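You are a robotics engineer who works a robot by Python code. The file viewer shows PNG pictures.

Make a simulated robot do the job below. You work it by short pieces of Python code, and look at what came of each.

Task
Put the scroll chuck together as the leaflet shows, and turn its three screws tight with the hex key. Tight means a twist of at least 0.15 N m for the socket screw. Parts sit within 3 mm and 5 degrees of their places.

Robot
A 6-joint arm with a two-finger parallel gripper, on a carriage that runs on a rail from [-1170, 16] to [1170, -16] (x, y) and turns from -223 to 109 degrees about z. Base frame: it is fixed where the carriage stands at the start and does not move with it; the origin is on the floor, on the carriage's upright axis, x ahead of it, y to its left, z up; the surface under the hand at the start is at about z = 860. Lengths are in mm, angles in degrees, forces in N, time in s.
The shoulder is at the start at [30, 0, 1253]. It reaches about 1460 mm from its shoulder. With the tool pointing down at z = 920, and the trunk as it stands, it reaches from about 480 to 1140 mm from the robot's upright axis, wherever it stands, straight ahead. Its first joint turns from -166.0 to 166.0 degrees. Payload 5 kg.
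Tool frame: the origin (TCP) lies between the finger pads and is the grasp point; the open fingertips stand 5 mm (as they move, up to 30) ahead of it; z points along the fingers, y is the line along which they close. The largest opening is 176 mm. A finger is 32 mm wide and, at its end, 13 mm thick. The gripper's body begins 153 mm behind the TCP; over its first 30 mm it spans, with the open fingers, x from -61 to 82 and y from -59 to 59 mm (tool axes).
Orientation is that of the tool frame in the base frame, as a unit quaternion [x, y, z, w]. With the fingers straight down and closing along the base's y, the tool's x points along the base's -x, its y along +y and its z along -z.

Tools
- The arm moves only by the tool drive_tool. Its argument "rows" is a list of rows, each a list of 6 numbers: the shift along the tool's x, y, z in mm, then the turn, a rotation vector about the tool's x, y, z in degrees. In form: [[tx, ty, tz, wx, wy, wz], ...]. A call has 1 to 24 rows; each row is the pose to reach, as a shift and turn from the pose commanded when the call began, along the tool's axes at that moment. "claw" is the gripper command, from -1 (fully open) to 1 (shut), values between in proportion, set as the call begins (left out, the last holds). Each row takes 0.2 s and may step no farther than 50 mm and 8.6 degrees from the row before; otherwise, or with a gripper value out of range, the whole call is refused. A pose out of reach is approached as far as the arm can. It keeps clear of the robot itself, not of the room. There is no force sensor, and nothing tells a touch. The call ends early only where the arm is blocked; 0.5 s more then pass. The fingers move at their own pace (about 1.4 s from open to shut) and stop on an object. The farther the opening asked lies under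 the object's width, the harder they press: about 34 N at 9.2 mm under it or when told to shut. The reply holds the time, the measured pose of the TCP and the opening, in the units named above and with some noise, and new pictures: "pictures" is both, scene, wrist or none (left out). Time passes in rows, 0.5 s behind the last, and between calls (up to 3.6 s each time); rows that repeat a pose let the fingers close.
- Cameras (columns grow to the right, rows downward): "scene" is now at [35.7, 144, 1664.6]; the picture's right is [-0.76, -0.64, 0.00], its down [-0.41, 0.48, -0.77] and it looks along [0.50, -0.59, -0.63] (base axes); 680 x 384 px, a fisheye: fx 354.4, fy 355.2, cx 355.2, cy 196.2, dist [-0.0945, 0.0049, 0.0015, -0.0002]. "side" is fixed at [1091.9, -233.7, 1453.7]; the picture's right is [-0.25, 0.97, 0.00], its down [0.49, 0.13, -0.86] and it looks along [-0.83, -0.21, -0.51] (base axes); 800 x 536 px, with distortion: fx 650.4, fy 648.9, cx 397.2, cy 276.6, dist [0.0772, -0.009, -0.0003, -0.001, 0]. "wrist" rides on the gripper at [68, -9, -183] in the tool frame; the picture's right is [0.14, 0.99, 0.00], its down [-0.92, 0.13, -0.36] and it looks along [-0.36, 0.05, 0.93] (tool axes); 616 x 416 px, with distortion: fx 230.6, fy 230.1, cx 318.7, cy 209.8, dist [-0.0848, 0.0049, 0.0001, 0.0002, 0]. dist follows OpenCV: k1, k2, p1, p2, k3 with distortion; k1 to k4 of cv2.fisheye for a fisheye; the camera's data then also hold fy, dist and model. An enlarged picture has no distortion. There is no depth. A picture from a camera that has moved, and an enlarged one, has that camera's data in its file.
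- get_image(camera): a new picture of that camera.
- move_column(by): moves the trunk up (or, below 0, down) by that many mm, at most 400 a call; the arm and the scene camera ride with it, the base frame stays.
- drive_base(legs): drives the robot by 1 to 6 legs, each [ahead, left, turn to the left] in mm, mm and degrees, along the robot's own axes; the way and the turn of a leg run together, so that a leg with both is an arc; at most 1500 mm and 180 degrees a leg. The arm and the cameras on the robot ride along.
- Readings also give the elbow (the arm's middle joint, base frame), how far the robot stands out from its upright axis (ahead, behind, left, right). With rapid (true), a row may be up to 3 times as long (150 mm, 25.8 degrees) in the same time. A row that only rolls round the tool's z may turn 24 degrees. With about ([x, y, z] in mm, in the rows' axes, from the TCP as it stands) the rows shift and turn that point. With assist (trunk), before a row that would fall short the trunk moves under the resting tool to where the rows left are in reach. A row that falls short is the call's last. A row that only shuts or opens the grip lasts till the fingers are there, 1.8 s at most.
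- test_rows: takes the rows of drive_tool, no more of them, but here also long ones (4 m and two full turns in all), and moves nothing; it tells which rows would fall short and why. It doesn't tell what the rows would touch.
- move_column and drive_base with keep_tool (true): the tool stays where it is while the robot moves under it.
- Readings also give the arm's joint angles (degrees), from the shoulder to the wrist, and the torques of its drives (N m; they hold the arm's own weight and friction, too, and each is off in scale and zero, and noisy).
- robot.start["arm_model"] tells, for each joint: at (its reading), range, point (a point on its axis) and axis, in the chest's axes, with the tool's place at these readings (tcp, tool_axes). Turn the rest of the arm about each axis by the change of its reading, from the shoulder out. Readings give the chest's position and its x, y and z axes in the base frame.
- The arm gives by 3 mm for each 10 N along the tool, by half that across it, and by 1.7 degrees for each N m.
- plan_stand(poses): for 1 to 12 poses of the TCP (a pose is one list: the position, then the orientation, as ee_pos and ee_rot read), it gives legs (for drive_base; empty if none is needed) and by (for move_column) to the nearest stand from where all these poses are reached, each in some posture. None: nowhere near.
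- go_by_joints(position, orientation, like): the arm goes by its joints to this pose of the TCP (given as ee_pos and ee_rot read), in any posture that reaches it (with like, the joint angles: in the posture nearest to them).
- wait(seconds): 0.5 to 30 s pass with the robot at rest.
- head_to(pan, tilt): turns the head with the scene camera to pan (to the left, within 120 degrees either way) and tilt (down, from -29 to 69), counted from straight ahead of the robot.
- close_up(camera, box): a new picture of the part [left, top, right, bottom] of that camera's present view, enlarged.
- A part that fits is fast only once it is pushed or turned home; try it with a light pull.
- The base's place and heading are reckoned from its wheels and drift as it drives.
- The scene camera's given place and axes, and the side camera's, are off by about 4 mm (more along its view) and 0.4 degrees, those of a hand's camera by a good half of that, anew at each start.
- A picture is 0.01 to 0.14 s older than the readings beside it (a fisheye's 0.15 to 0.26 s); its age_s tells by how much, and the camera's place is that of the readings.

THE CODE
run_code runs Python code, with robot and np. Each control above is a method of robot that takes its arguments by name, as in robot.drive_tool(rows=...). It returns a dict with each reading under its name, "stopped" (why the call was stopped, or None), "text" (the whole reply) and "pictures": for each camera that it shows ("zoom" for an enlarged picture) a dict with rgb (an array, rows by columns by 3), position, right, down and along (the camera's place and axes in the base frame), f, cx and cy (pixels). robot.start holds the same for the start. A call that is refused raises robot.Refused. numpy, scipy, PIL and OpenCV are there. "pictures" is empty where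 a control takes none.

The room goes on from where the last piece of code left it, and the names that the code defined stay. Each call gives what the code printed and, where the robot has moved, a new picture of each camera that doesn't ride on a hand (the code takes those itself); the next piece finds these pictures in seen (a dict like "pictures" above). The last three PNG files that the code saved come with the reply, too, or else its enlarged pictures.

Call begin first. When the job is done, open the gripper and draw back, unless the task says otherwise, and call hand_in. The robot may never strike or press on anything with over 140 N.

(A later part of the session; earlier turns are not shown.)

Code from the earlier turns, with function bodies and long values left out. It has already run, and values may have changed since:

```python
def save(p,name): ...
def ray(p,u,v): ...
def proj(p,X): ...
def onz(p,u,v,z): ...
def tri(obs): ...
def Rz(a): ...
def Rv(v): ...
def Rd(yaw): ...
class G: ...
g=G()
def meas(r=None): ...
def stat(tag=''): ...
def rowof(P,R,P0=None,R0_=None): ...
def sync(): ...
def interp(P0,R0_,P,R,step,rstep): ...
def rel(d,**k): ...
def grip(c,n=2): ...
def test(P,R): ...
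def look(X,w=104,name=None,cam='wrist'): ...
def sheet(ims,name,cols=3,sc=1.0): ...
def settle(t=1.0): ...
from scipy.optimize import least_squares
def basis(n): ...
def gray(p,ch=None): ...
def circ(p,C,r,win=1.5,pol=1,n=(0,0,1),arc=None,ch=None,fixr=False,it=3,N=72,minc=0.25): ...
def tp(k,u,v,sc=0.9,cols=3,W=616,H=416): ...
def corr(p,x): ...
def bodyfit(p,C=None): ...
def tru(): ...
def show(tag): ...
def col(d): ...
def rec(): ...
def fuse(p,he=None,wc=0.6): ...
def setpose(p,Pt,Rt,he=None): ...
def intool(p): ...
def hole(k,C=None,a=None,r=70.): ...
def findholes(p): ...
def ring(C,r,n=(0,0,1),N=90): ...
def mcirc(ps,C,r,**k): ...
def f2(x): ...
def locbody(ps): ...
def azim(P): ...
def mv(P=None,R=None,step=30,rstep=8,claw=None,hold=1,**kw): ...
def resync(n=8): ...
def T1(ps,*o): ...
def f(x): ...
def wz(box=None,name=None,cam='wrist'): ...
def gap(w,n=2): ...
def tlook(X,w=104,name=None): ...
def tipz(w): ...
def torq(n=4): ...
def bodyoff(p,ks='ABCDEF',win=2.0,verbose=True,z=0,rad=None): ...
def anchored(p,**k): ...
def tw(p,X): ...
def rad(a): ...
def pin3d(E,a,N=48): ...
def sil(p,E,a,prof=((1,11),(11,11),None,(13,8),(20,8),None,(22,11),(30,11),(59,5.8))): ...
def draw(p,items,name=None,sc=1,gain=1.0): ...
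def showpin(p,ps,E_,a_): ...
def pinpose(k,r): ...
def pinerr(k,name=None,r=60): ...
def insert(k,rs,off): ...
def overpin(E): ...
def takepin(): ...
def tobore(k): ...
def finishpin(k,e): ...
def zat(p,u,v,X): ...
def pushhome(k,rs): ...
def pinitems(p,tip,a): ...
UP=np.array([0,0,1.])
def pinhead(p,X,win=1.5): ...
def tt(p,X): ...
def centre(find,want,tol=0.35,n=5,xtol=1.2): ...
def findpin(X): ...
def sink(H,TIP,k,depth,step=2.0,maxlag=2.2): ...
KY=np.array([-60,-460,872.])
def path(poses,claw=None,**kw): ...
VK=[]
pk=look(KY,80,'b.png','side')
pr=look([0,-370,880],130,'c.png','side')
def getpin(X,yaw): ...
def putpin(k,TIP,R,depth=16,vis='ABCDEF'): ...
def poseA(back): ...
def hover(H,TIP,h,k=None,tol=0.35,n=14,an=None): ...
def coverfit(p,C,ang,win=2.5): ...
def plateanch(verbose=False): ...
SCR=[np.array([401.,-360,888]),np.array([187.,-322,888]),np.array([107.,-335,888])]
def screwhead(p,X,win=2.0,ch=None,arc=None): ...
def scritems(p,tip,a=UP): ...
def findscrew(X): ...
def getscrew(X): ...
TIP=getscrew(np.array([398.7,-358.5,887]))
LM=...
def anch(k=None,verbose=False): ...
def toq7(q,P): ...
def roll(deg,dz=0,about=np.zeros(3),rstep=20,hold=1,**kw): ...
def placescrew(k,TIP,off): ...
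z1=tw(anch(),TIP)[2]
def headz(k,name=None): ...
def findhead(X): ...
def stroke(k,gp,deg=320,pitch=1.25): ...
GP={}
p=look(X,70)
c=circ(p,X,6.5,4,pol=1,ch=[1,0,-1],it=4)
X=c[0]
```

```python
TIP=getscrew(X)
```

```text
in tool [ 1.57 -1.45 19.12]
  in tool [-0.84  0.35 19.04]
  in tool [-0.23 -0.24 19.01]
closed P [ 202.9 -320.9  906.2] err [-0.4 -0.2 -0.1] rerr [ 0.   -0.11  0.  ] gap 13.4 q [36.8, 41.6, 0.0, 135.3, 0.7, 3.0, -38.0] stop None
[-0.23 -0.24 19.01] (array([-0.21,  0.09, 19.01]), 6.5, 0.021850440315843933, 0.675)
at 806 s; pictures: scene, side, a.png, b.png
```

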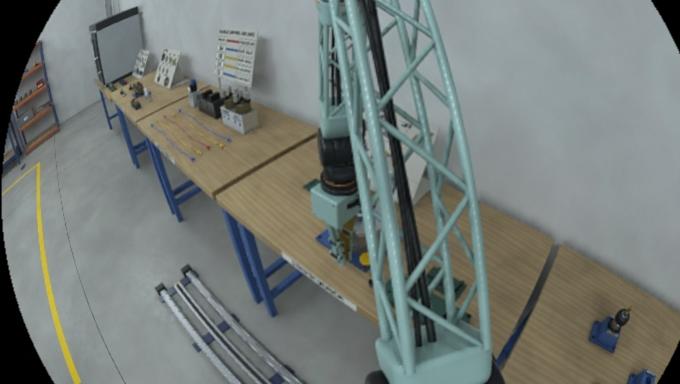

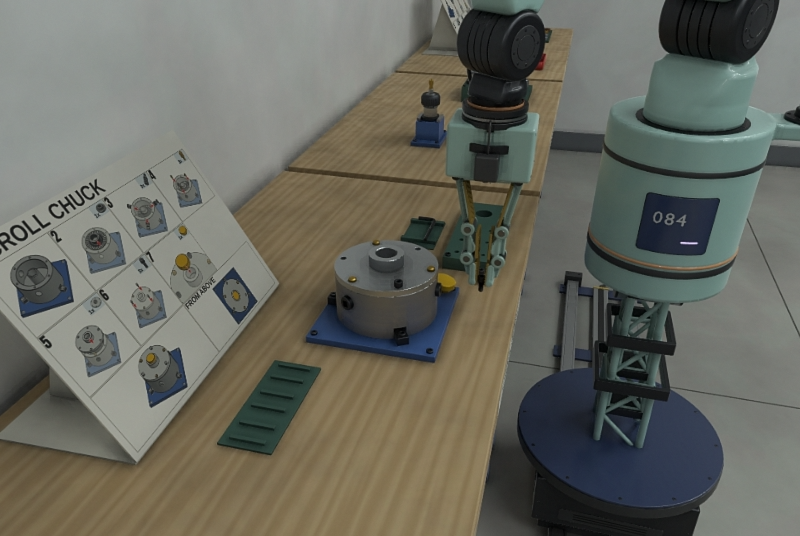

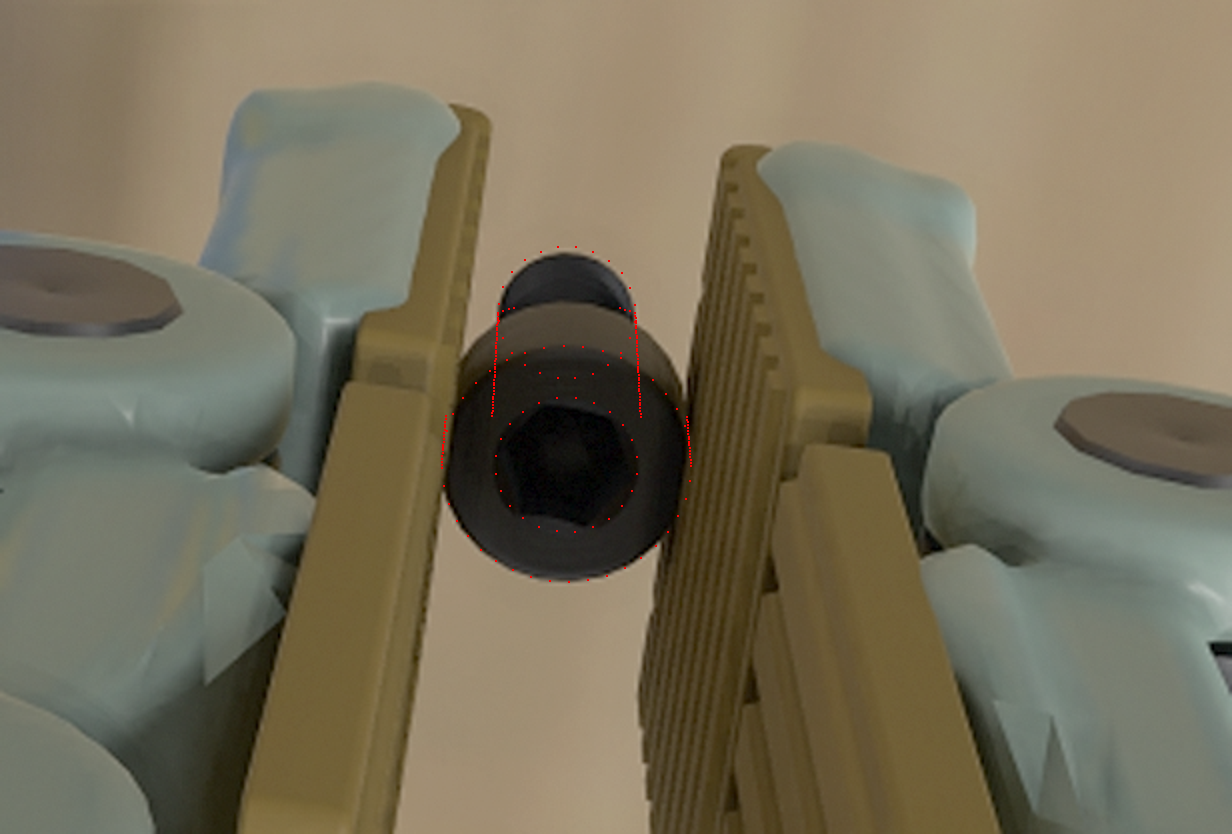

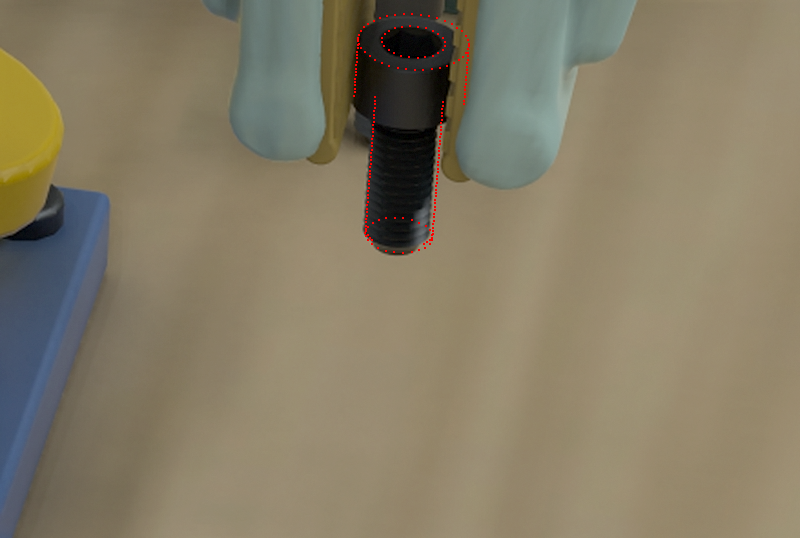

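```python
def holeoff(k):
    H=hole(k)+[0,0,10]; ps=look(H,40,None,'side'); c=circ(ps,H,4.63,1.2,pol=1,N=60); print(k,'cover hole off',c[0]-H,c[1:]); return (c[0]-H)[:2]
oA=holeoff('A'); oC=holeoff('C')
def placescrew(k,TIP,off):
    H=hole(k)+[0,0,10]+np.r_[off,0]
    mv([g.P[0],g.P[1],1045],step=15); mv([H[0],H[1],1045]); roll(-160-g.r['joint angles'][6]); settle(0.5); R=g.R
    mv(H+[0,0,12]-R@TIP,step=10); mv(H+[0,0,3]-R@TIP,step=5,hold=2); settle(0.5); stat()
    p,e=hover(H,TIP,1.8,k,tol=0.35)
    ps=look(H,50,None,'side'); draw(ps,scritems(ps,tw(p,TIP),UP)+[ring(H,4.6,N=30)],'a.png',1,1.3)
    if np.hypot(*e[:2])>0.45: raise RuntimeError('not lined up')
    p,e=sink(H,TIP,k,17.8); return p,e
p,e=placescrew('C',TIP,oC*0.5); H=hole('C')+[0,0,10]
look(H,50,'b.png','side'); p=tlook([0,0,25],70); pt=intool(p); draw(pt,scritems(pt,TIP,-UP),'c.png',2,1.5);
```

```text
A cover hole off [0.7  0.31 0.  ] (np.float64(4.556286933962902), 0.057836702889244584, 0.9833333333333333)
C cover hole off [1.57 0.74 0.  ] (np.float64(4.555584968939872), 0.04979666050187248, 0.9666666666666667)
 P [ 194.2 -427.1 1008.8] err [-0.8  0.5  0.6] rerr [-0.1   0.06  0.14] gap 13.4 q [45.4, 33.4, 0.0, 126.3, 0.0, 20.3, -160.1] stop None
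landmarks 4 [-0.34 -0.18 -0.86] 0.57
  hover err [0.07 0.55 2.63]
  hover err [ 1.16 -0.14 -0.89]
  hover err [ 0.51 -1.07 -0.72]
  hover err [ 0.1  -0.67 -0.68]
  hover err [-0.38 -0.4   0.13]
  hover err [-0.31  0.79 -0.15]
  hover err [0.58 0.   0.98]
  hover err [-0.59  0.15  0.45]
  hover err [-0.23  0.5  -0.33]
  hover err [-0.1  -0.08 -0.74]
  want -0.9 tip [-0.11  0.08 -0.56] [0.38, -46.8, 3.0, -9.67, -0.1, -0.99, -0.29]
  want -2.9 tip [-0.2   0.04 -2.15] [0.1, -48.17, 2.63, -9.88, -0.06, -0.84, -0.24]
  want -4.9 tip [-0.19 -0.06 -3.89] [-0.48, -48.03, 2.19, -7.04, 0.03, -0.92, -0.24]
  want -6.9 tip [-0.39  0.04 -6.18] [0.45, -47.74, 2.29, -8.68, -0.13, -1.08, -0.23]
  want -8.9 tip [-0.41  0.02 -8.03] [0.53, -49.05, 1.04, -7.48, 0.13, -1.06, -0.18]
  want -10.9 tip [-0.55  0.12 -9.83] [1.45, -48.12, 2.69, -8.66, -0.07, -0.97, -0.16]
  want -12.9 tip [ -0.46   0.1  -11.78] [1.42, -48.93, 2.49, -7.25, 0.01, -1.03, -0.34]
  want -14.9 tip [ -0.71  -0.27 -13.74] [-1.11, -48.1, 2.49, -9.45, -0.03, -1.12, 0.06]
  want -16.9 tip [ -1.02  -0.14 -15.04] [-0.61, -49.19, 1.99, -8.13, 0.45, -0.77, -0.62]
  want -17.8 tip [ -1.3   -0.25 -15.42] [-1.3, -46.81, 2.82, -8.54, 0.35, -0.9, -0.02]
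  lagging
at 830 s; pictures: scene, side, a.png, b.png, c.png
```

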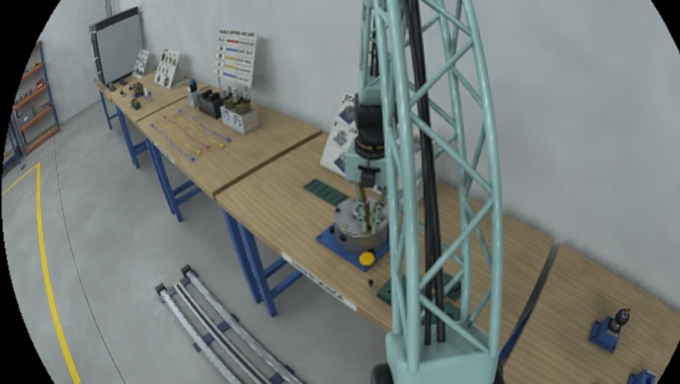

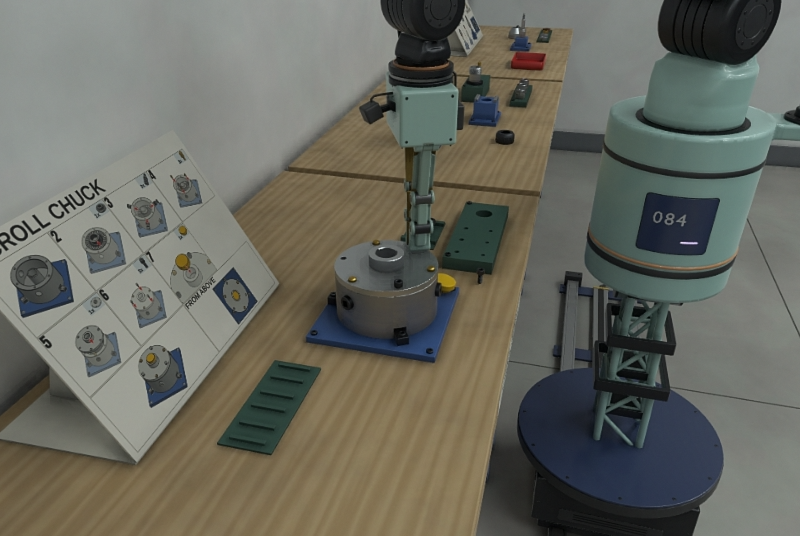

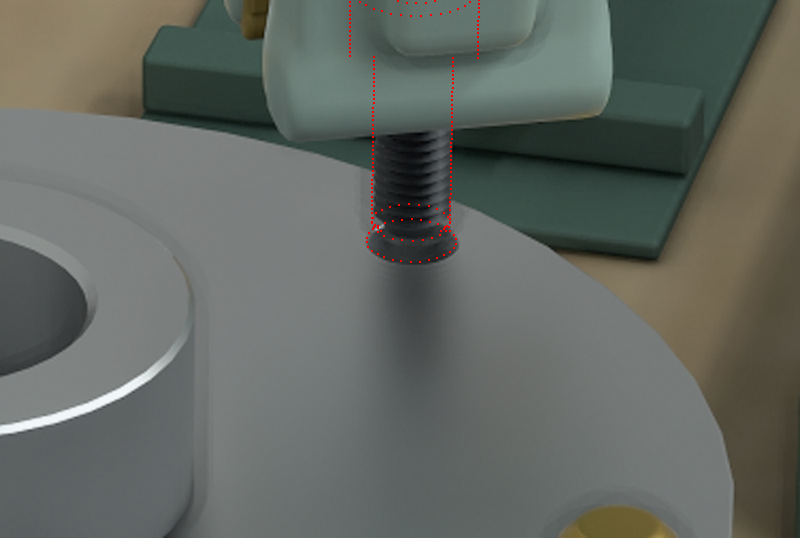

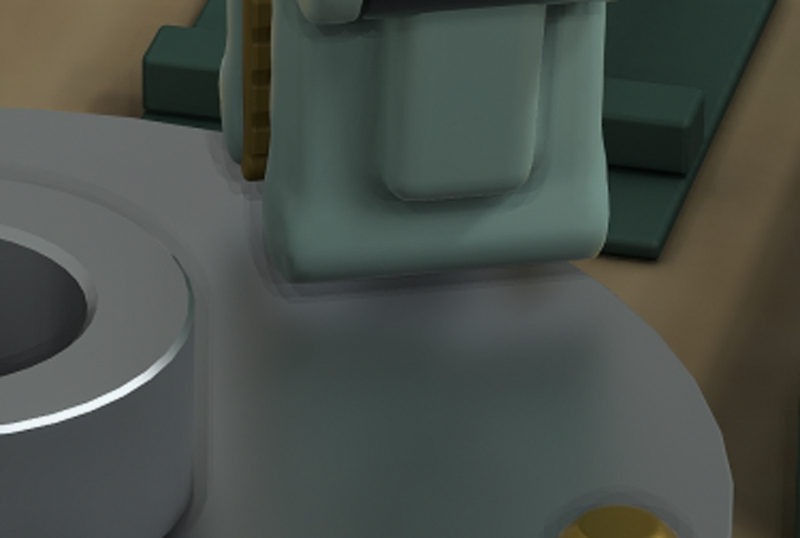

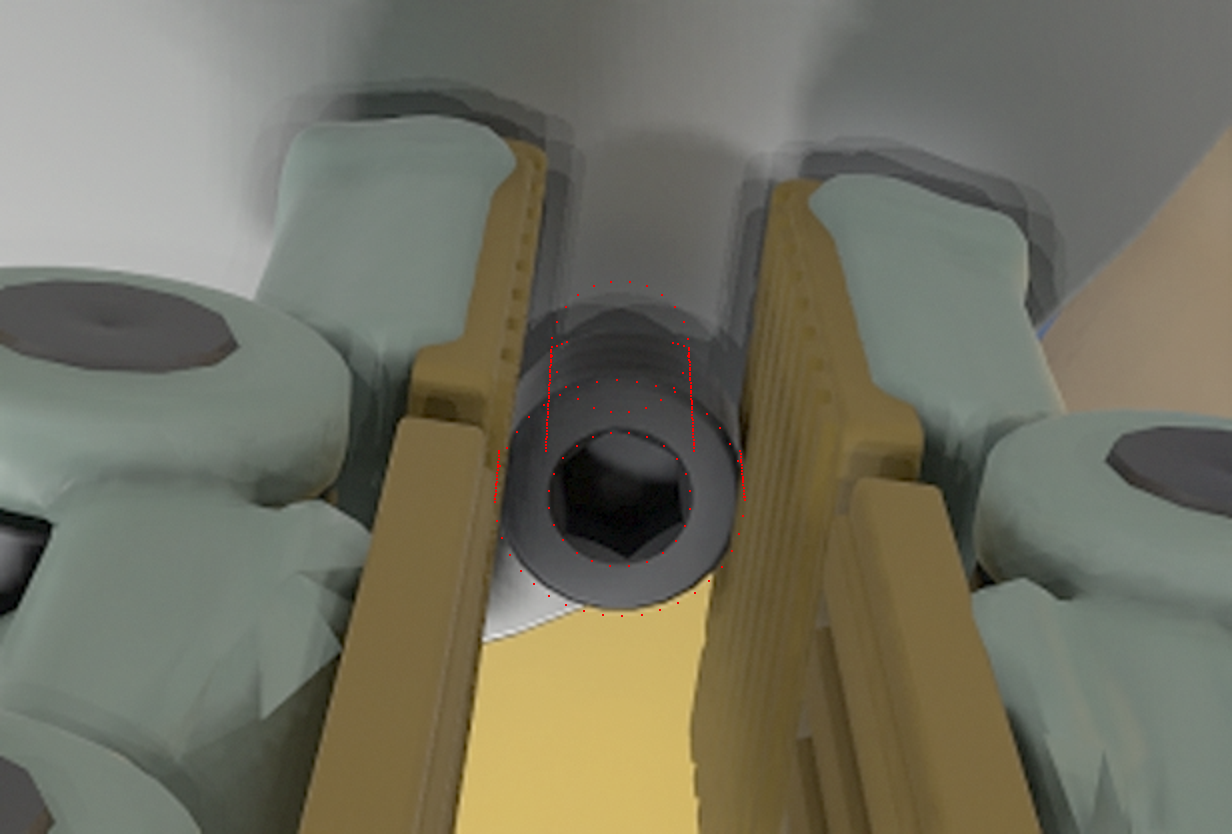

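```python
def firststroke(k,TIP,d):
    rel(np.r_[d,0],hold=2); print(torq(2))
    roll(320,dz=-1.1,about=np.array([TIP[0],TIP[1],0]),rstep=10,hold=2); settle(0.5); print(torq(2),g.r['finger_gap'])
    z1=tw(anch(),TIP)[2]; rel([0,0,4.0],step=2,hold=3); print('after pull',tw(anch(),TIP)[2]-z1,torq(2)); rel([0,0,-1.5],hold=2)
    gap(21,3); rel([0,0,30],step=8); settle(0.5); return headz(k,'a.png')
gp=firststroke('C',TIP,[-0.6,-0.3])
if 2<gp<4.2:
    gp=stroke('C',gp+0.2)
GP['C']=gp
```

```text
[  0.7  -46.32   1.54  -8.59   0.16  -1.2   -0.2 ]
[  1.01 -45.73   2.4   -7.8    0.02  -1.08  -0.12] 12.7
after pull -0.007032085118339637 [  1.27 -53.84   1.51 -10.64  -0.16  -1.17  -0.24]
C gap under head 3.85 side off [-0.07  0.31] (0.11477550700838757, 0.7222222222222222)
  in tool [-0.3  -0.75 21.04]
  in tool [-0.47  1.01 20.99]
  in tool [ 0.72  0.87 20.96]
  in tool [ 0.03 -0.22 21.2 ]
  torque [  1.84 -47.76   1.56  -8.13  -0.02  -0.7   -0.12] [  0.88 -46.38   1.37  -7.82  -0.01  -0.96  -0.16] 11.7 159.8
C gap under head 1.9 side off [-0.04  0.18] (0.11020183339544198, 0.6944444444444444)
at 873 s; pictures: scene, side, a.png
```

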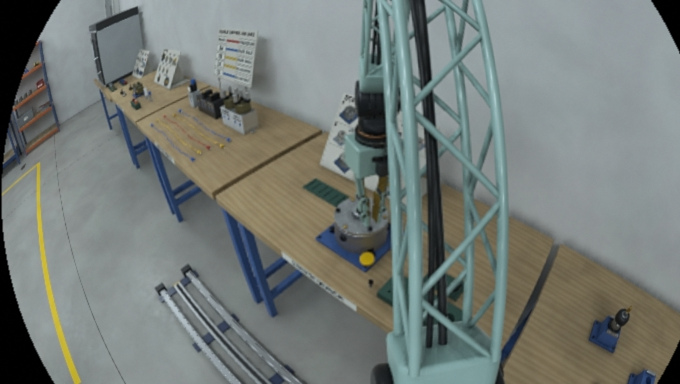

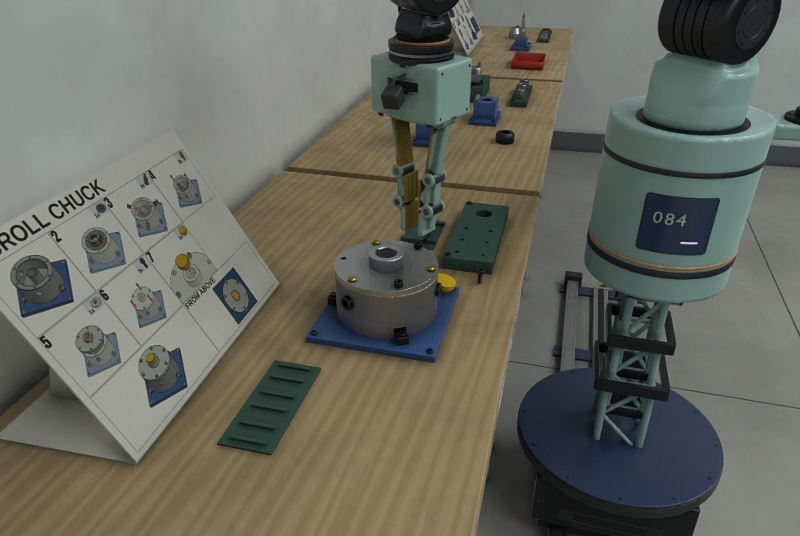

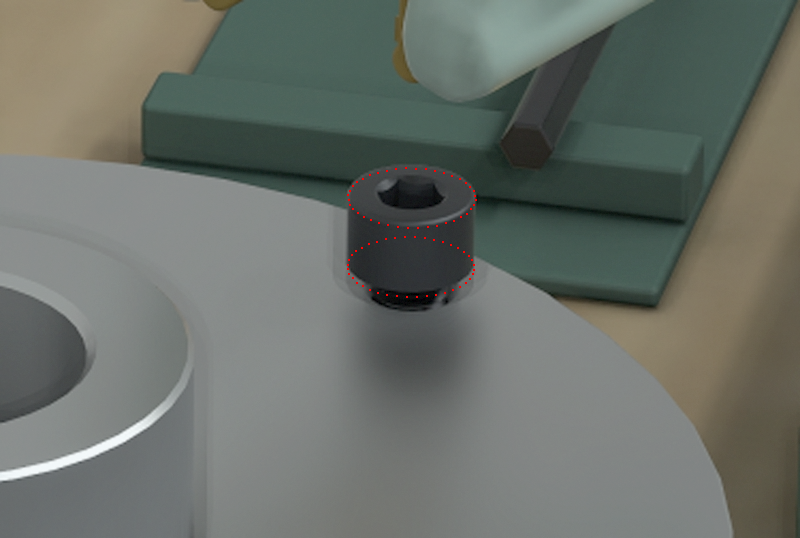

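```python
def headz(k,name=None):
    H=hole(k)+[0,0,10]; ps=look(H+[0,0,5],40,None,'side'); best=None
    for z in np.arange(7.5,14,0.5):
        c=circ(ps,H+[0,0,z],6.5,0.8,pol=1,fixr=True,arc=[(110,290)],N=72,ch=[-2,3,0] if k=='C' else None,minc=0.1)
        if best is None or (c[3],-c[2])>(best[3],-best[2]): best=c
    X=zat(ps,*proj(ps,best[0])[0],H); gp=X[2]-H[2]-8
    print(k,'gap under head',round(gp,2),'side off',(X-H)[:2],best[2:])
    if name: draw(ps,[ring(X,6.5,N=40),ring(X-[0,0,8],6.5,N=40)],name,1,1.5)
    return gp
gp=headz('C'); GP['C']=stroke('C',2.45)
roll(-150); mv([g.P[0],g.P[1],1040],step=15); gap(30)
X=np.r_[SCR[2][:2],887.4]; print(test([X[0],X[1],906],Rd(0)))
mv([X[0],X[1],1040],Rd(0)); mv([X[0],X[1],940],step=12); settle(0.5); stat()
p=look(X,90); c=circ(p,X,6.5,4,pol=1,ch=[1,0,-1],it=4); print(c); X=c[0]
draw(p,scritems(p,X-[0,0,28]),'b.png',2,1.5);
```

```text
C gap under head 1.99 side off [-0.05  0.24] (0.10839244725139219, 0.8333333333333334)
  in tool [-0.21 -0.24 20.75]
  torque [  1.06 -47.69   1.78  -7.64  -0.08  -0.92  -0.02] [  0.84 -47.8    2.33  -8.96   0.04  -1.06  -0.17] 12.6 161.0
C gap under head 0.91 side off [-0.04  0.17] (0.09259142006080978, 0.8333333333333334)
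every row is in reach
 P [ 116.6 -332.5  940.1] err [1.3 0.  0.1] rerr [0.   0.   0.11] gap 29.8 q [44.3, 36.9, 0.0, 142.2, -0.6, 0.9, -44.2] stop None
(array([ 113.54, -332.48,  887.4 ]), np.float64(6.493210199156272), 0.02320327897398844, 1.0)
at 905 s; pictures: scene, side, a.png, b.png
```

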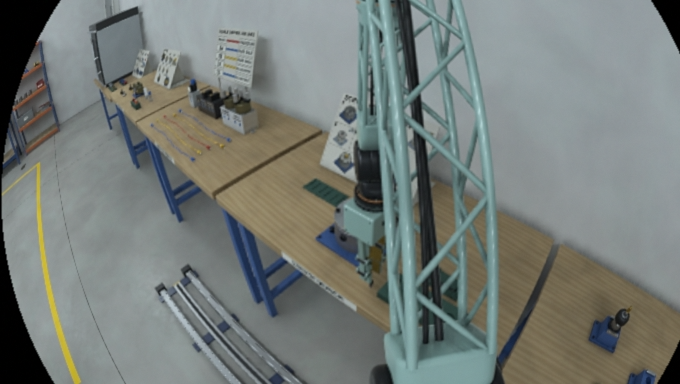

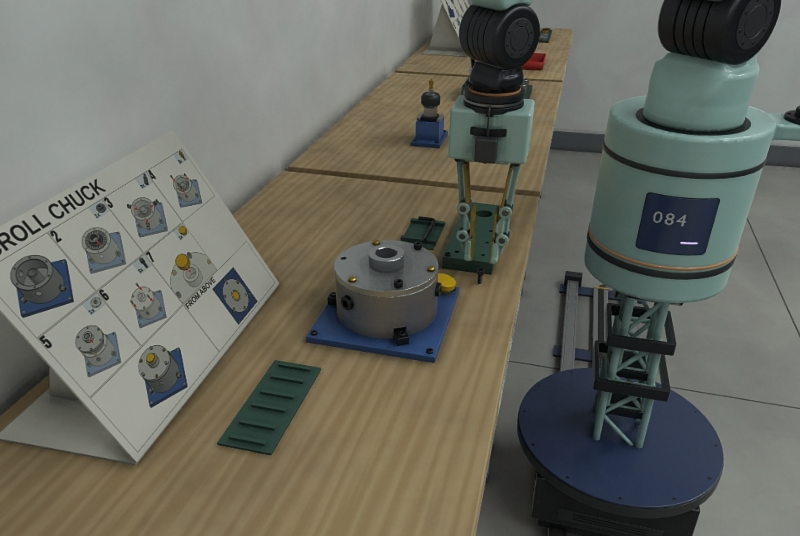

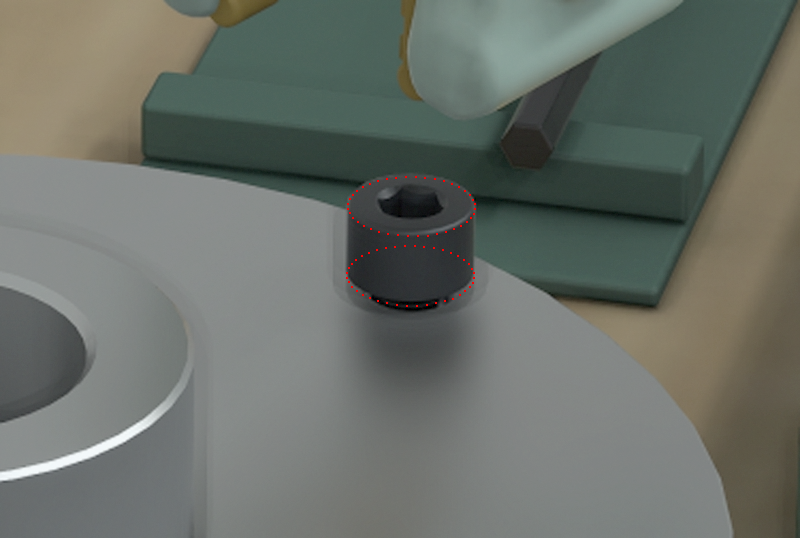

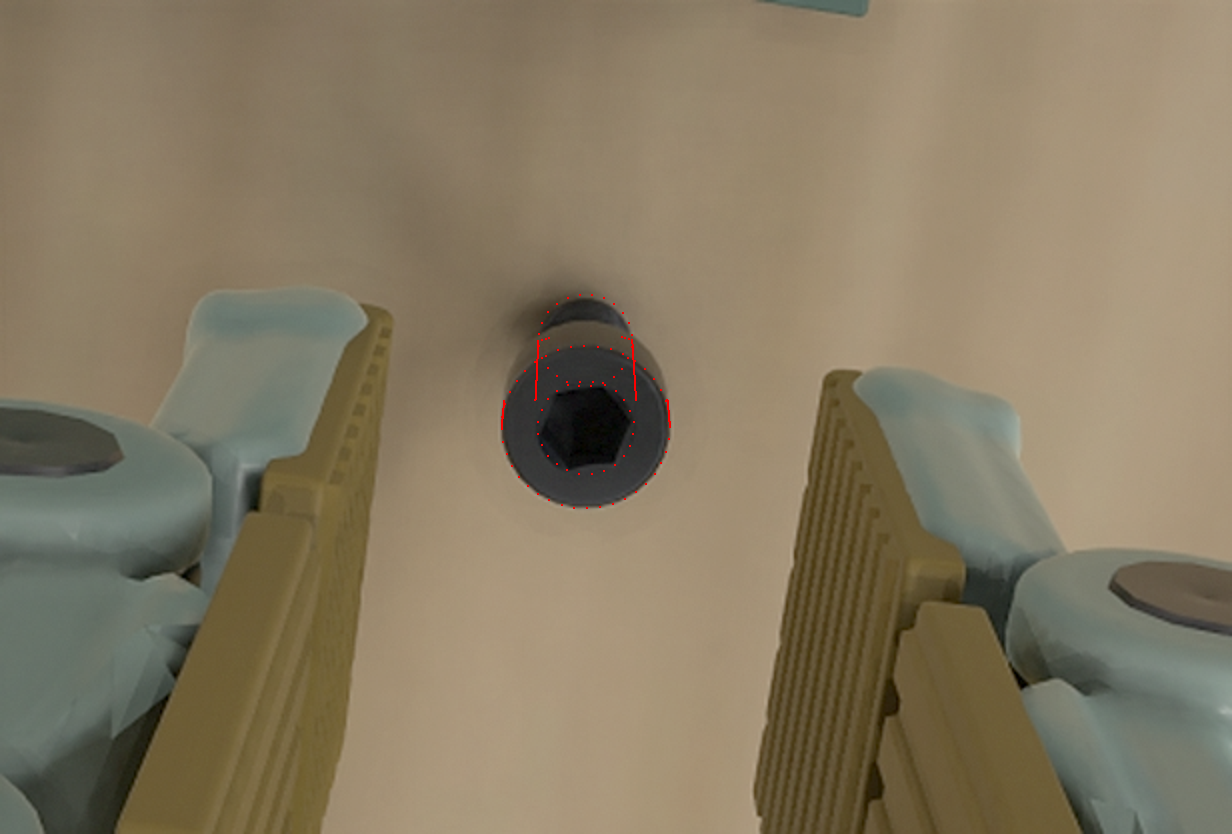

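```python
TIP=getscrew(X)
```

```text
in tool [-1.22 -0.51 19.11]
  in tool [ 0.41  0.51 18.79]
  in tool [ 0.54 -0.49 19.04]
  in tool [ 0.14  0.04 19.26]
closed P [ 113.2 -332.5  907.2] err [-0.9  0.4  0.9] rerr [0.   0.   0.23] gap 12.7 q [44.4, 40.9, 0.0, 142.5, 0.2, -3.4, -45.2] stop None
[ 0.14  0.04 19.26] (array([ 0.1 ,  0.13, 19.26]), 6.5, 0.018586871540418493, 0.525)
at 915 s; pictures: scene, side, a.png, b.png
```

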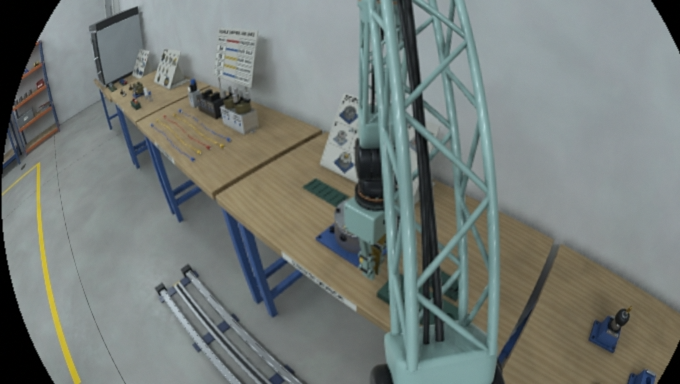

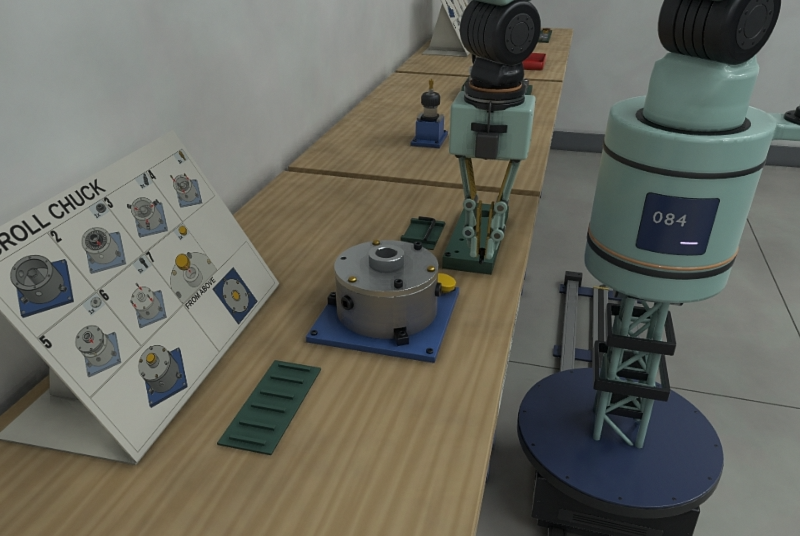

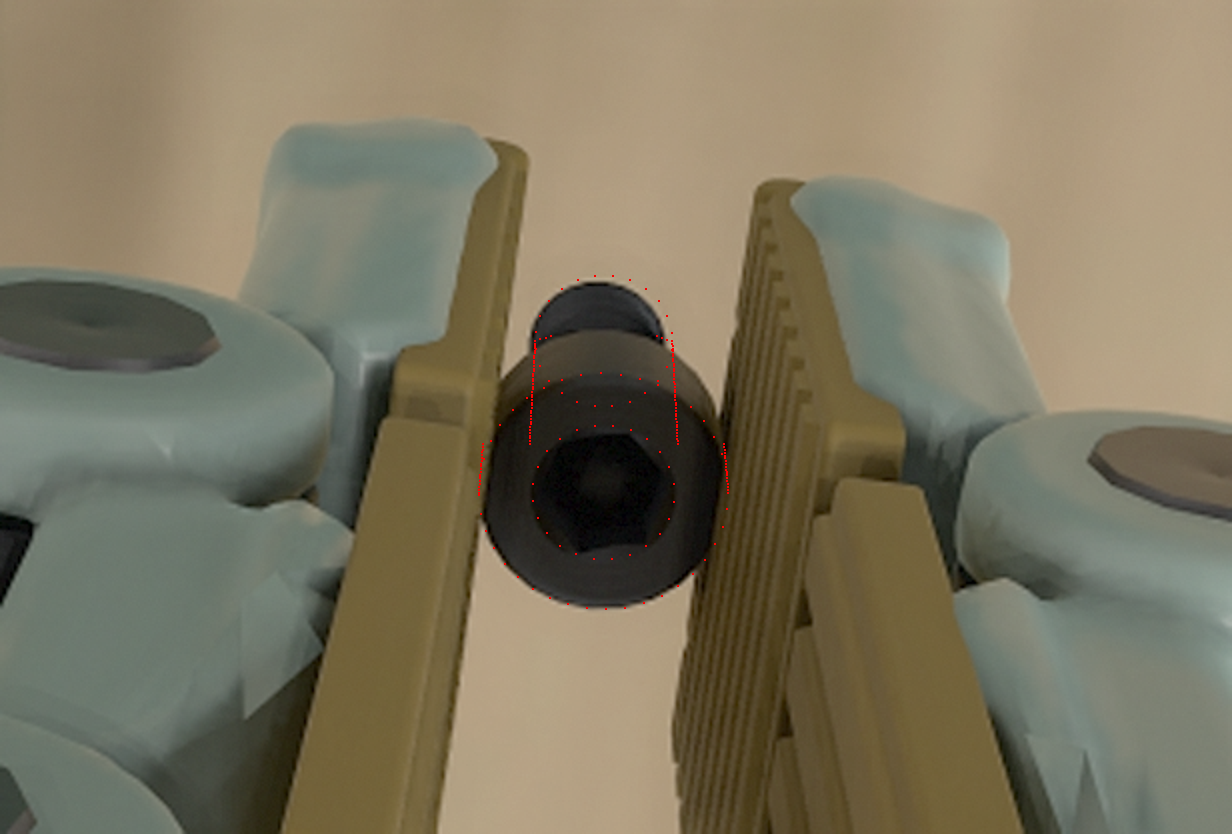

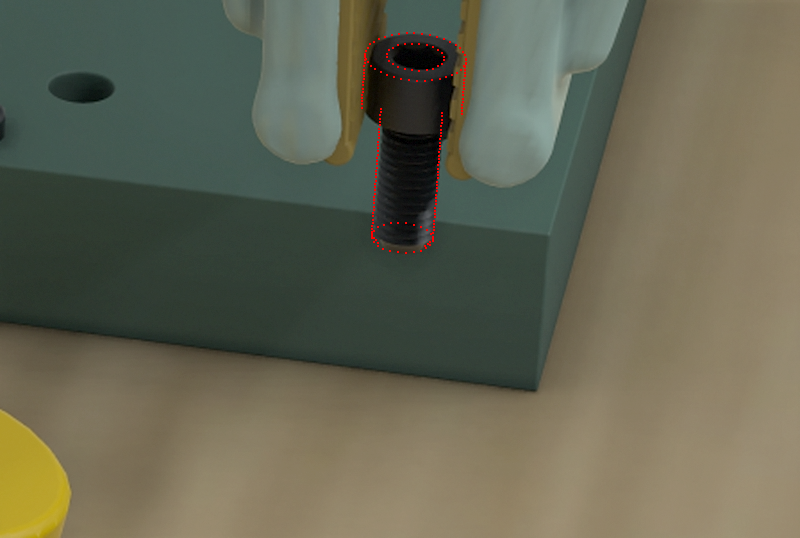

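```python
TIP=TIP+[0,-0.25,0]; oA=holeoff('A')
p,e=placescrew('A',TIP,(oA-[0.7,0.2])*0.5); H=hole('A')+[0,0,10]
look(H,50,'b.png','side'); p=tlook([0,0,25],70); pt=intool(p); draw(pt,scritems(pt,TIP,-UP),'c.png',2,1.5);
```

```text
A cover hole off [0.71 0.27 0.  ] (np.float64(4.554997757908808), 0.05813592451095584, 1.0)
 P [ 253.4 -532.9 1008.4] err [ 0.4  0.7 -0. ] rerr [-0.09  0.06  0.16] gap 12.7 q [47.9, 39.0, 0.0, 111.1, -0.2, 29.9, -159.9] stop None
landmarks 2 [-0.33 -0.06 -0.34] 0.28
  hover err [0.62 0.42 1.43]
  hover err [ 0.08 -0.07  0.19]
  want -0.0 tip [-0.29 -0.22  0.03] [0.33, -55.41, 0.58, -11.73, -0.01, -0.88, -0.07]
  want -2.0 tip [-0.33 -0.15 -1.52] [1.1, -56.19, 0.89, -12.68, -0.19, -0.87, -0.3]
  want -4.0 tip [-0.03 -0.03 -3.17] [-0.93, -56.35, 1.8, -10.77, -0.03, -1.02, -0.15]
Traceback (most recent call last):
  File "code82", line 2, in <module>
    p,e=placescrew('A',TIP,(oA-[0.7,0.2])*0.5); H=hole('A')+[0,0,10]
        ~~~~~~~~~~^^^^^^^^^^^^^^^^^^^^^^^^^^^^
  File "code78", line 11, in placescrew
    p,e=sink(H,TIP,k,17.8); return p,e
        ~~~~^^^^^^^^^^^^^^
  File "code51", line 6, in sink
    rel([0,0,-min(step,want+depth)],hold=2); p=anch(k); e=tw(p,TIP)-H; want=z0+(g.P[2]-c0)
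                                               ~~~~^^^
  File "code72", line 7, in anch
    if len(obs)<2: save(p,'a.png'); raise RuntimeError('too few landmarks')
                                    ^^^^^^^^^^^^^^^^^^^^^^^^^^^^^^^^^^^^^^^
RuntimeError: too few landmarks
at 929 s; pictures: scene, side, a.png
```

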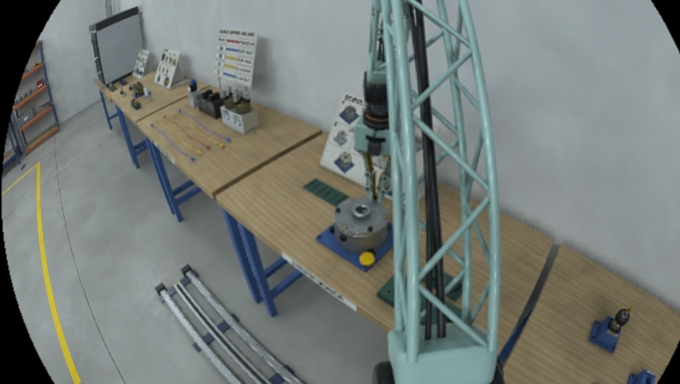

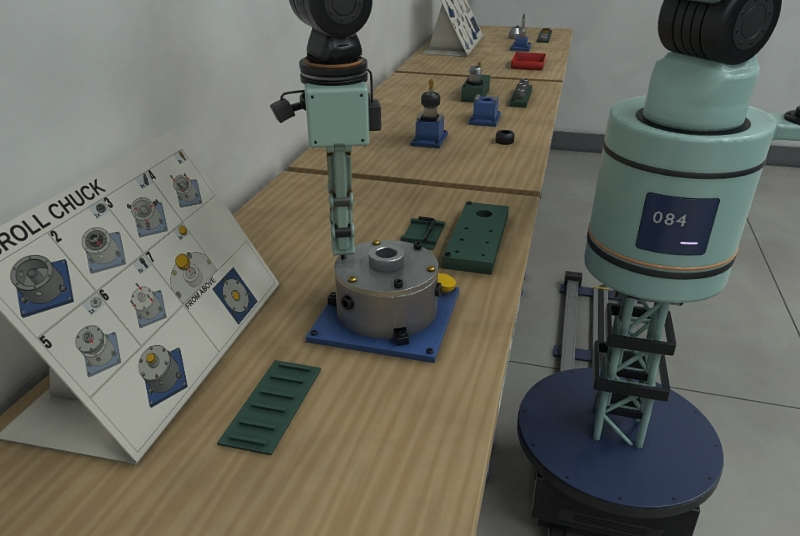

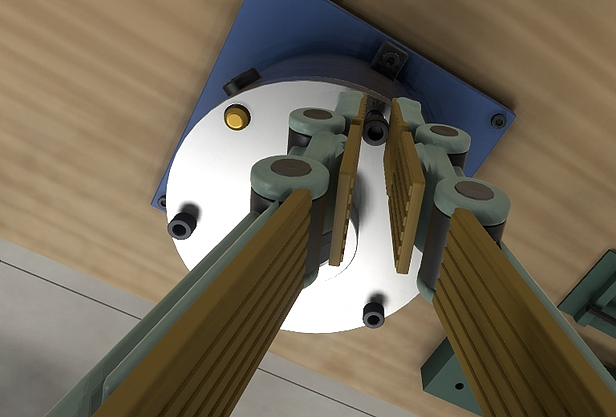

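```python
def anch(k=None,verbose=False):
    obs=[]; p0=wz()
    for X,r0,pol,ch,sg in LM:
        u,v=proj(p0,X)[0]
        if not(15<u<600 and 12<v<335): continue
        w=70 if r0>10 else 50; h=w*416/616; u=np.clip(u,w/2,616-w/2); v=np.clip(v,h/2,416-h/2)
        p=wz([u-w/2,v-h/2,u+w/2,v+h/2])
        c=circ(p,X,r0,1.8,pol=pol,ch=ch,N=36,it=4)
        if c[3]>0.6 and abs(c[1]-r0)<0.4: obs.append((p,X,proj(p,c[0])[0],sg))
    if len(obs)<2: save(p0,'a.png'); raise RuntimeError('too few landmarks')
    def ff(x): return np.r_[np.concatenate([(proj(p,X+x)[0]-uv)*((X-p['position'])@p['along'])/p['f']/sg for p,X,uv,sg in obs]),x[2]/1.0]
    s=least_squares(ff,np.zeros(3),loss='soft_l1')
    if verbose: print('landmarks',len(obs),s.x,s.fun.std().round(2))
    return setpose(p0,p0['tool'][0]-s.x,p0['tool'][1])
H=hole('A')+[0,0,10]; anch(None,True)
p,e=sink(H,TIP,'A',17.5)
look(H,50,'b.png','side'); p=tlook([0,0,25],70); pt=intool(p); draw(pt,scritems(pt,TIP,-UP),'c.png',2,1.5);
```

```text
landmarks 4 [-0.72 -0.08 -0.62] 0.25
  want -7.8 tip [ 0.12  0.12 -7.69] [1.34, -56.06, 0.58, -10.64, -0.02, -0.91, -0.29]
  want -9.8 tip [-0.75 -0.66 -9.91] [0.48, -56.06, 2.89, -11.14, -0.13, -0.98, -0.11]
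  want -11.8 tip [ -0.7   -0.58 -11.91] [0.28, -55.45, 3.35, -10.78, -0.18, -0.92, -0.33]
  want -13.8 tip [ -0.76  -0.52 -13.93] [0.21, -56.73, 1.95, -12.33, 0.03, -0.96, -0.3]
  want -15.8 tip [  0.1    0.12 -15.95] [1.36, -56.15, 1.56, -10.75, 0.01, -0.62, -0.25]
  want -17.5 tip [  0.14   0.17 -16.05] [0.57, -51.98, 1.29, -10.81, -0.12, -0.87, -0.15]
at 933 s; pictures: scene, side, b.png, c.png
```

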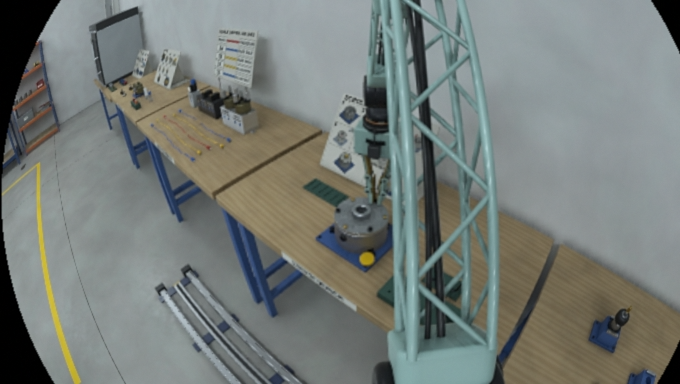

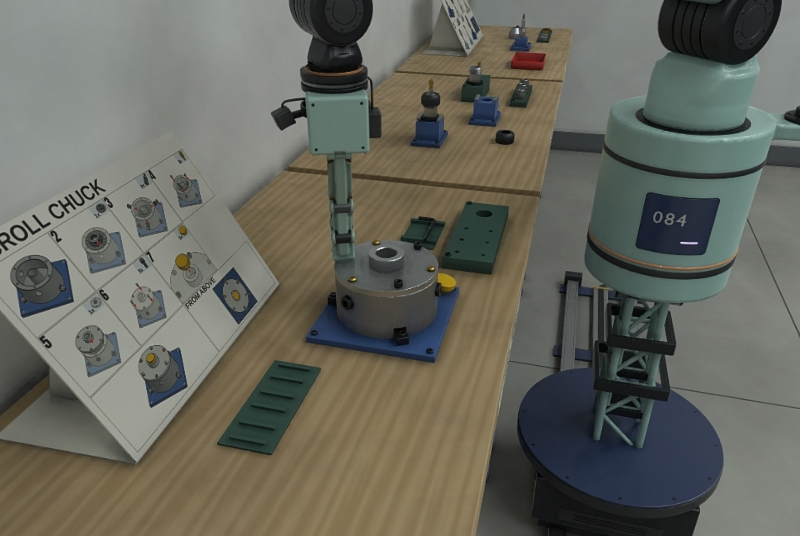

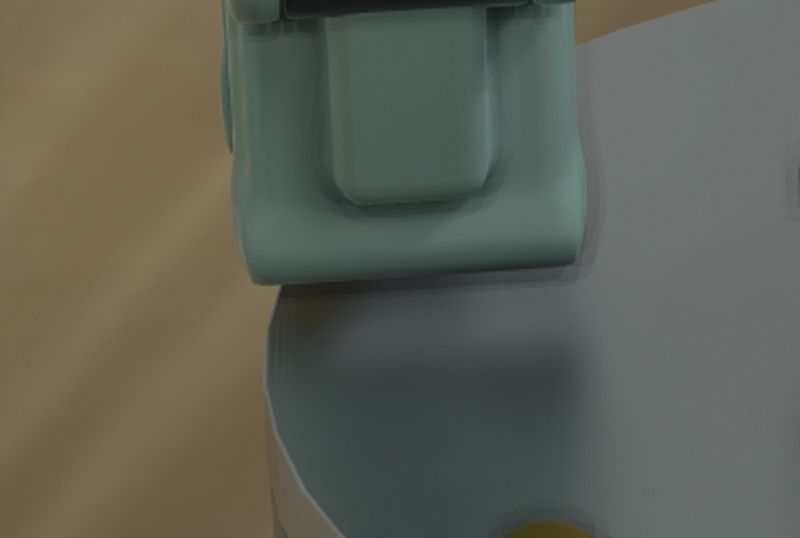

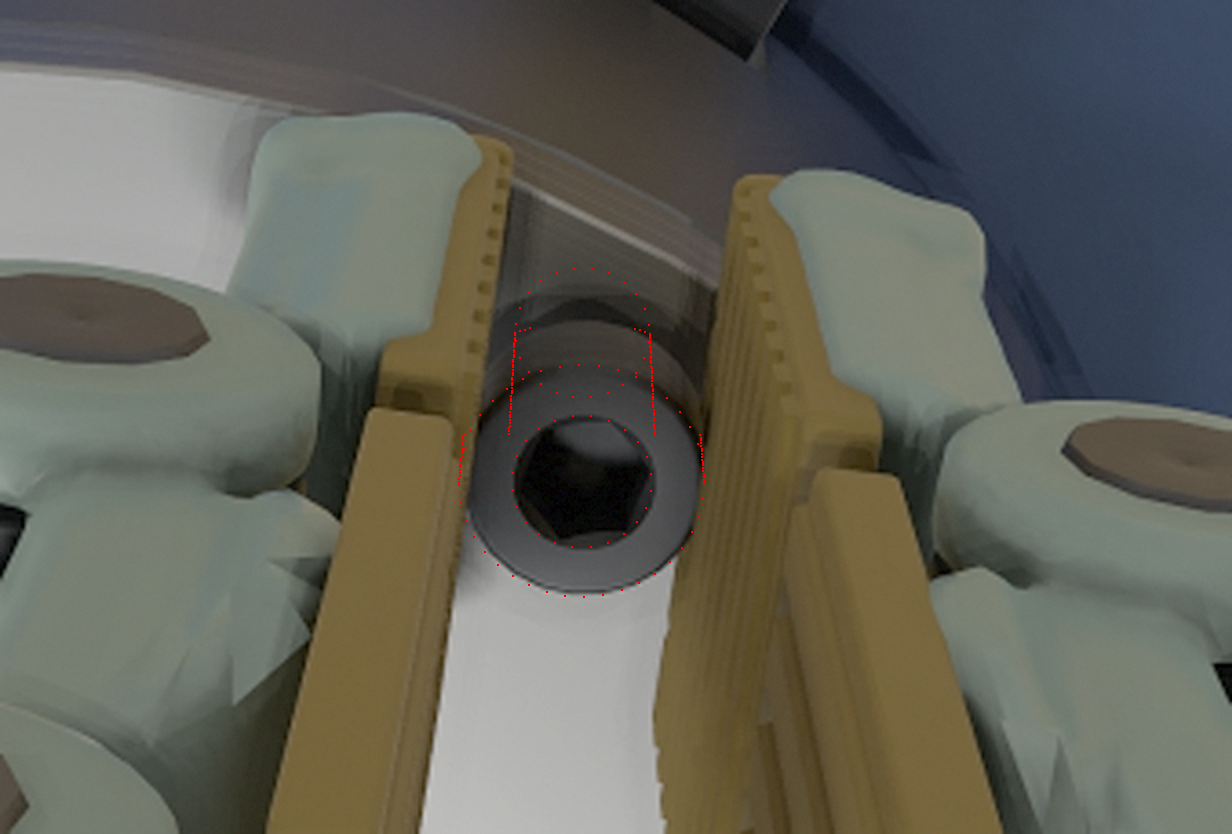

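```python
rel([0,0,-0.6]); gp=firststroke('A',TIP,[0,0])
if 2<gp<4.2:
    gp=stroke('A',gp+0.2)
if 1.8<gp<2.9:
    gp=stroke('A',gp+0.2)
GP['A']=gp; print(GP)
```

```text
[  1.1  -52.58   1.18 -10.8    0.02  -0.92  -0.26]
[  2.92 -50.65   1.69  -9.96  -0.55  -1.04  -0.22] 12.7
after pull 0.17803283683201698 [  2.73 -56.56   1.8  -12.24  -0.5   -0.82  -0.25]
A gap under head 3.31 side off [-0.03  0.1 ] (0.062145030093896825, 1.0)
  in tool [-0.23 -0.18 20.6 ]
  torque [  0.39 -55.58   2.06 -12.32  -0.16  -0.88  -0.16] [  1.34 -55.36   1.98 -12.49  -0.12  -1.01  -0.23] 13.1 160.1
A gap under head 2.2 side off [-0.03  0.09] (0.0596694455879736, 1.0)
  in tool [ 0.44 -0.25 21.55]
  torque [  2.08 -55.22   1.48 -11.64  -0.23  -0.63  -0.2 ] [  1.49 -53.71   1.49  -9.4    0.06   0.07  -0.22] 11.6 160.2
A gap under head 1.06 side off [-0.03  0.09] (0.05634499356973244, 1.0)
{'E': np.float64(1.1795886726771414), 'C': np.float64(0.9123806350210089), 'A': np.float64(1.061339700045437)}
at 996 s; pictures: scene, side, a.png
```

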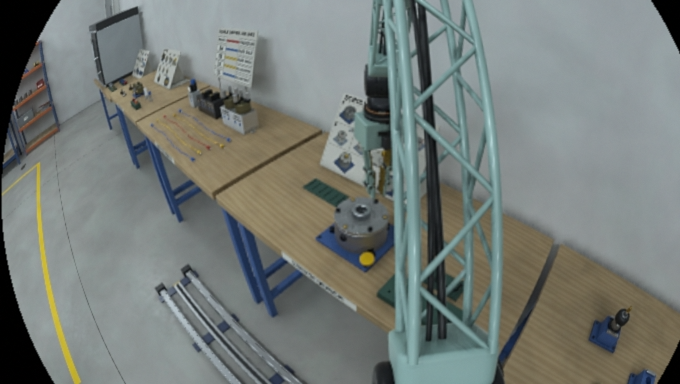

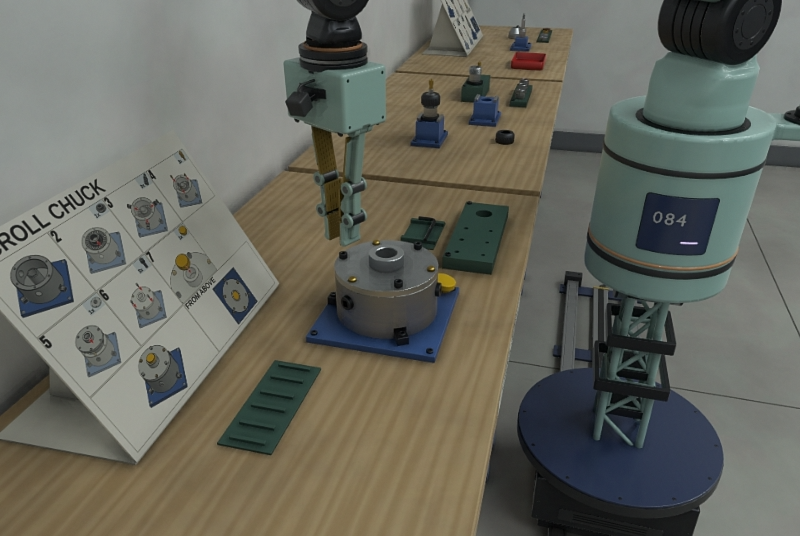

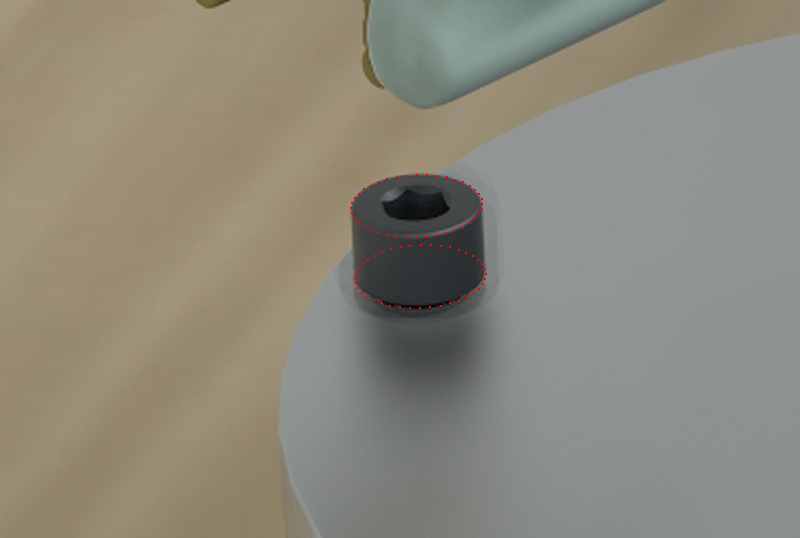

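```python
roll(-160); mv([g.P[0],g.P[1],1050],step=15); gap(120)
T=lambda k,u,v:(VK[k],*tp(k,u,v,1.3,2))
print('6',tri([T(0,402,328),T(1,1238,270),T(2,381,786),(pk,414,264)]))
print('tip',tri([T(0,379,449),T(1,1373,288),T(2,374,643),(pk,362,385)]))
print('short end',tri([T(0,326,185),T(1,1099,348),T(2,481,903),(pk,297,166)]))
print('rib1',tri([T(0,434,414),T(1,1366,227),T(2,320,658),(pk,474,379)]),tri([T(0,254,392),T(2,522,653),(pk,118,361)]))
print('tray',tri([T(0,421,469),T(1,1408,234),T(2,319,605),(pk,443,483)]),tri([T(0,288,130),T(1,1058,373),T(2,522,929)]))
RH={}
for nme,o in dict(h1=[T(0,598,362),T(1,1277,44),T(2,173,795),(pr,381,180)],h2=[T(0,563,488),T(1,1434,71),T(2,151,640),(pr,354,250)],h3=[T(1,1587,97),(pr,324,325)],s1=[T(0,726,381),T(2,33,798),(pr,533,197)]).items():
    X,e=tri(o); RH[nme]=X; print(nme,X,e,[round(circ(q[0],X,4.4,1.3,pol=1,N=40)[1],2) for q in o])
pk=look(KY,75,'b.png','side')
mv([60,-440,1050],Rd(-60)); mv([70,-440,985]); settle(); stat(); p=look(RH['h3'],110); draw(p,[ring(RH['h3'],4.5,N=30),ring(RH['h2'],4.5,N=30)],'a.png',2,2.2);
```

```text
6 (array([ -46.11, -453.78,  877.08]), array([0.62, 0.39, 0.59, 0.29]))
tip (array([   1.98, -454.19,  874.3 ]), array([0.86, 0.54, 1.49, 0.48]))
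short end (array([ -91.32, -487.85,  874.05]), array([0.84, 0.96, 0.62, 0.54]))
rib1 (array([  -6.92, -434.61,  871.19]), array([5.86, 3.27, 3.46, 1.85])) (array([  -7.84, -504.67,  866.48]), array([2.95, 3.11, 1.32]))
tray (array([  13.78, -435.11,  861.18]), array([1.07, 0.38, 0.73, 0.43])) (array([-106.38, -503.08,  863.85]), array([0.55, 0.08, 0.63]))
h1 [ -45.28 -383.04  884.6 ] [0.58 0.21 0.48 0.39] [np.float64(4.61), np.float64(4.59), np.float64(4.6), np.float64(4.52)]
h2 [   4.78 -383.74  884.65] [0.33 0.3  0.4  0.21] [np.float64(4.62), np.float64(4.59), np.float64(4.6), np.float64(4.51)]
h3 [  55.   -384.62  884.61] [0. 0.] [np.float64(4.61), np.float64(4.53)]
s1 [ -44.7  -334.9   884.54] [0.28 0.3  0.2 ] [np.float64(3.92), np.float64(3.92), np.float64(3.82)]
 P [  70.6 -438.6  985.2] err [0.6 1.4 0.2] rerr [-0.35  0.07  0.16] gap 119.7 q [56.0, 33.1, 0.0, 135.4, -0.9, 11.3, 4.4] stop None
at 1005 s; pictures: scene, side, b.png, a.png
```

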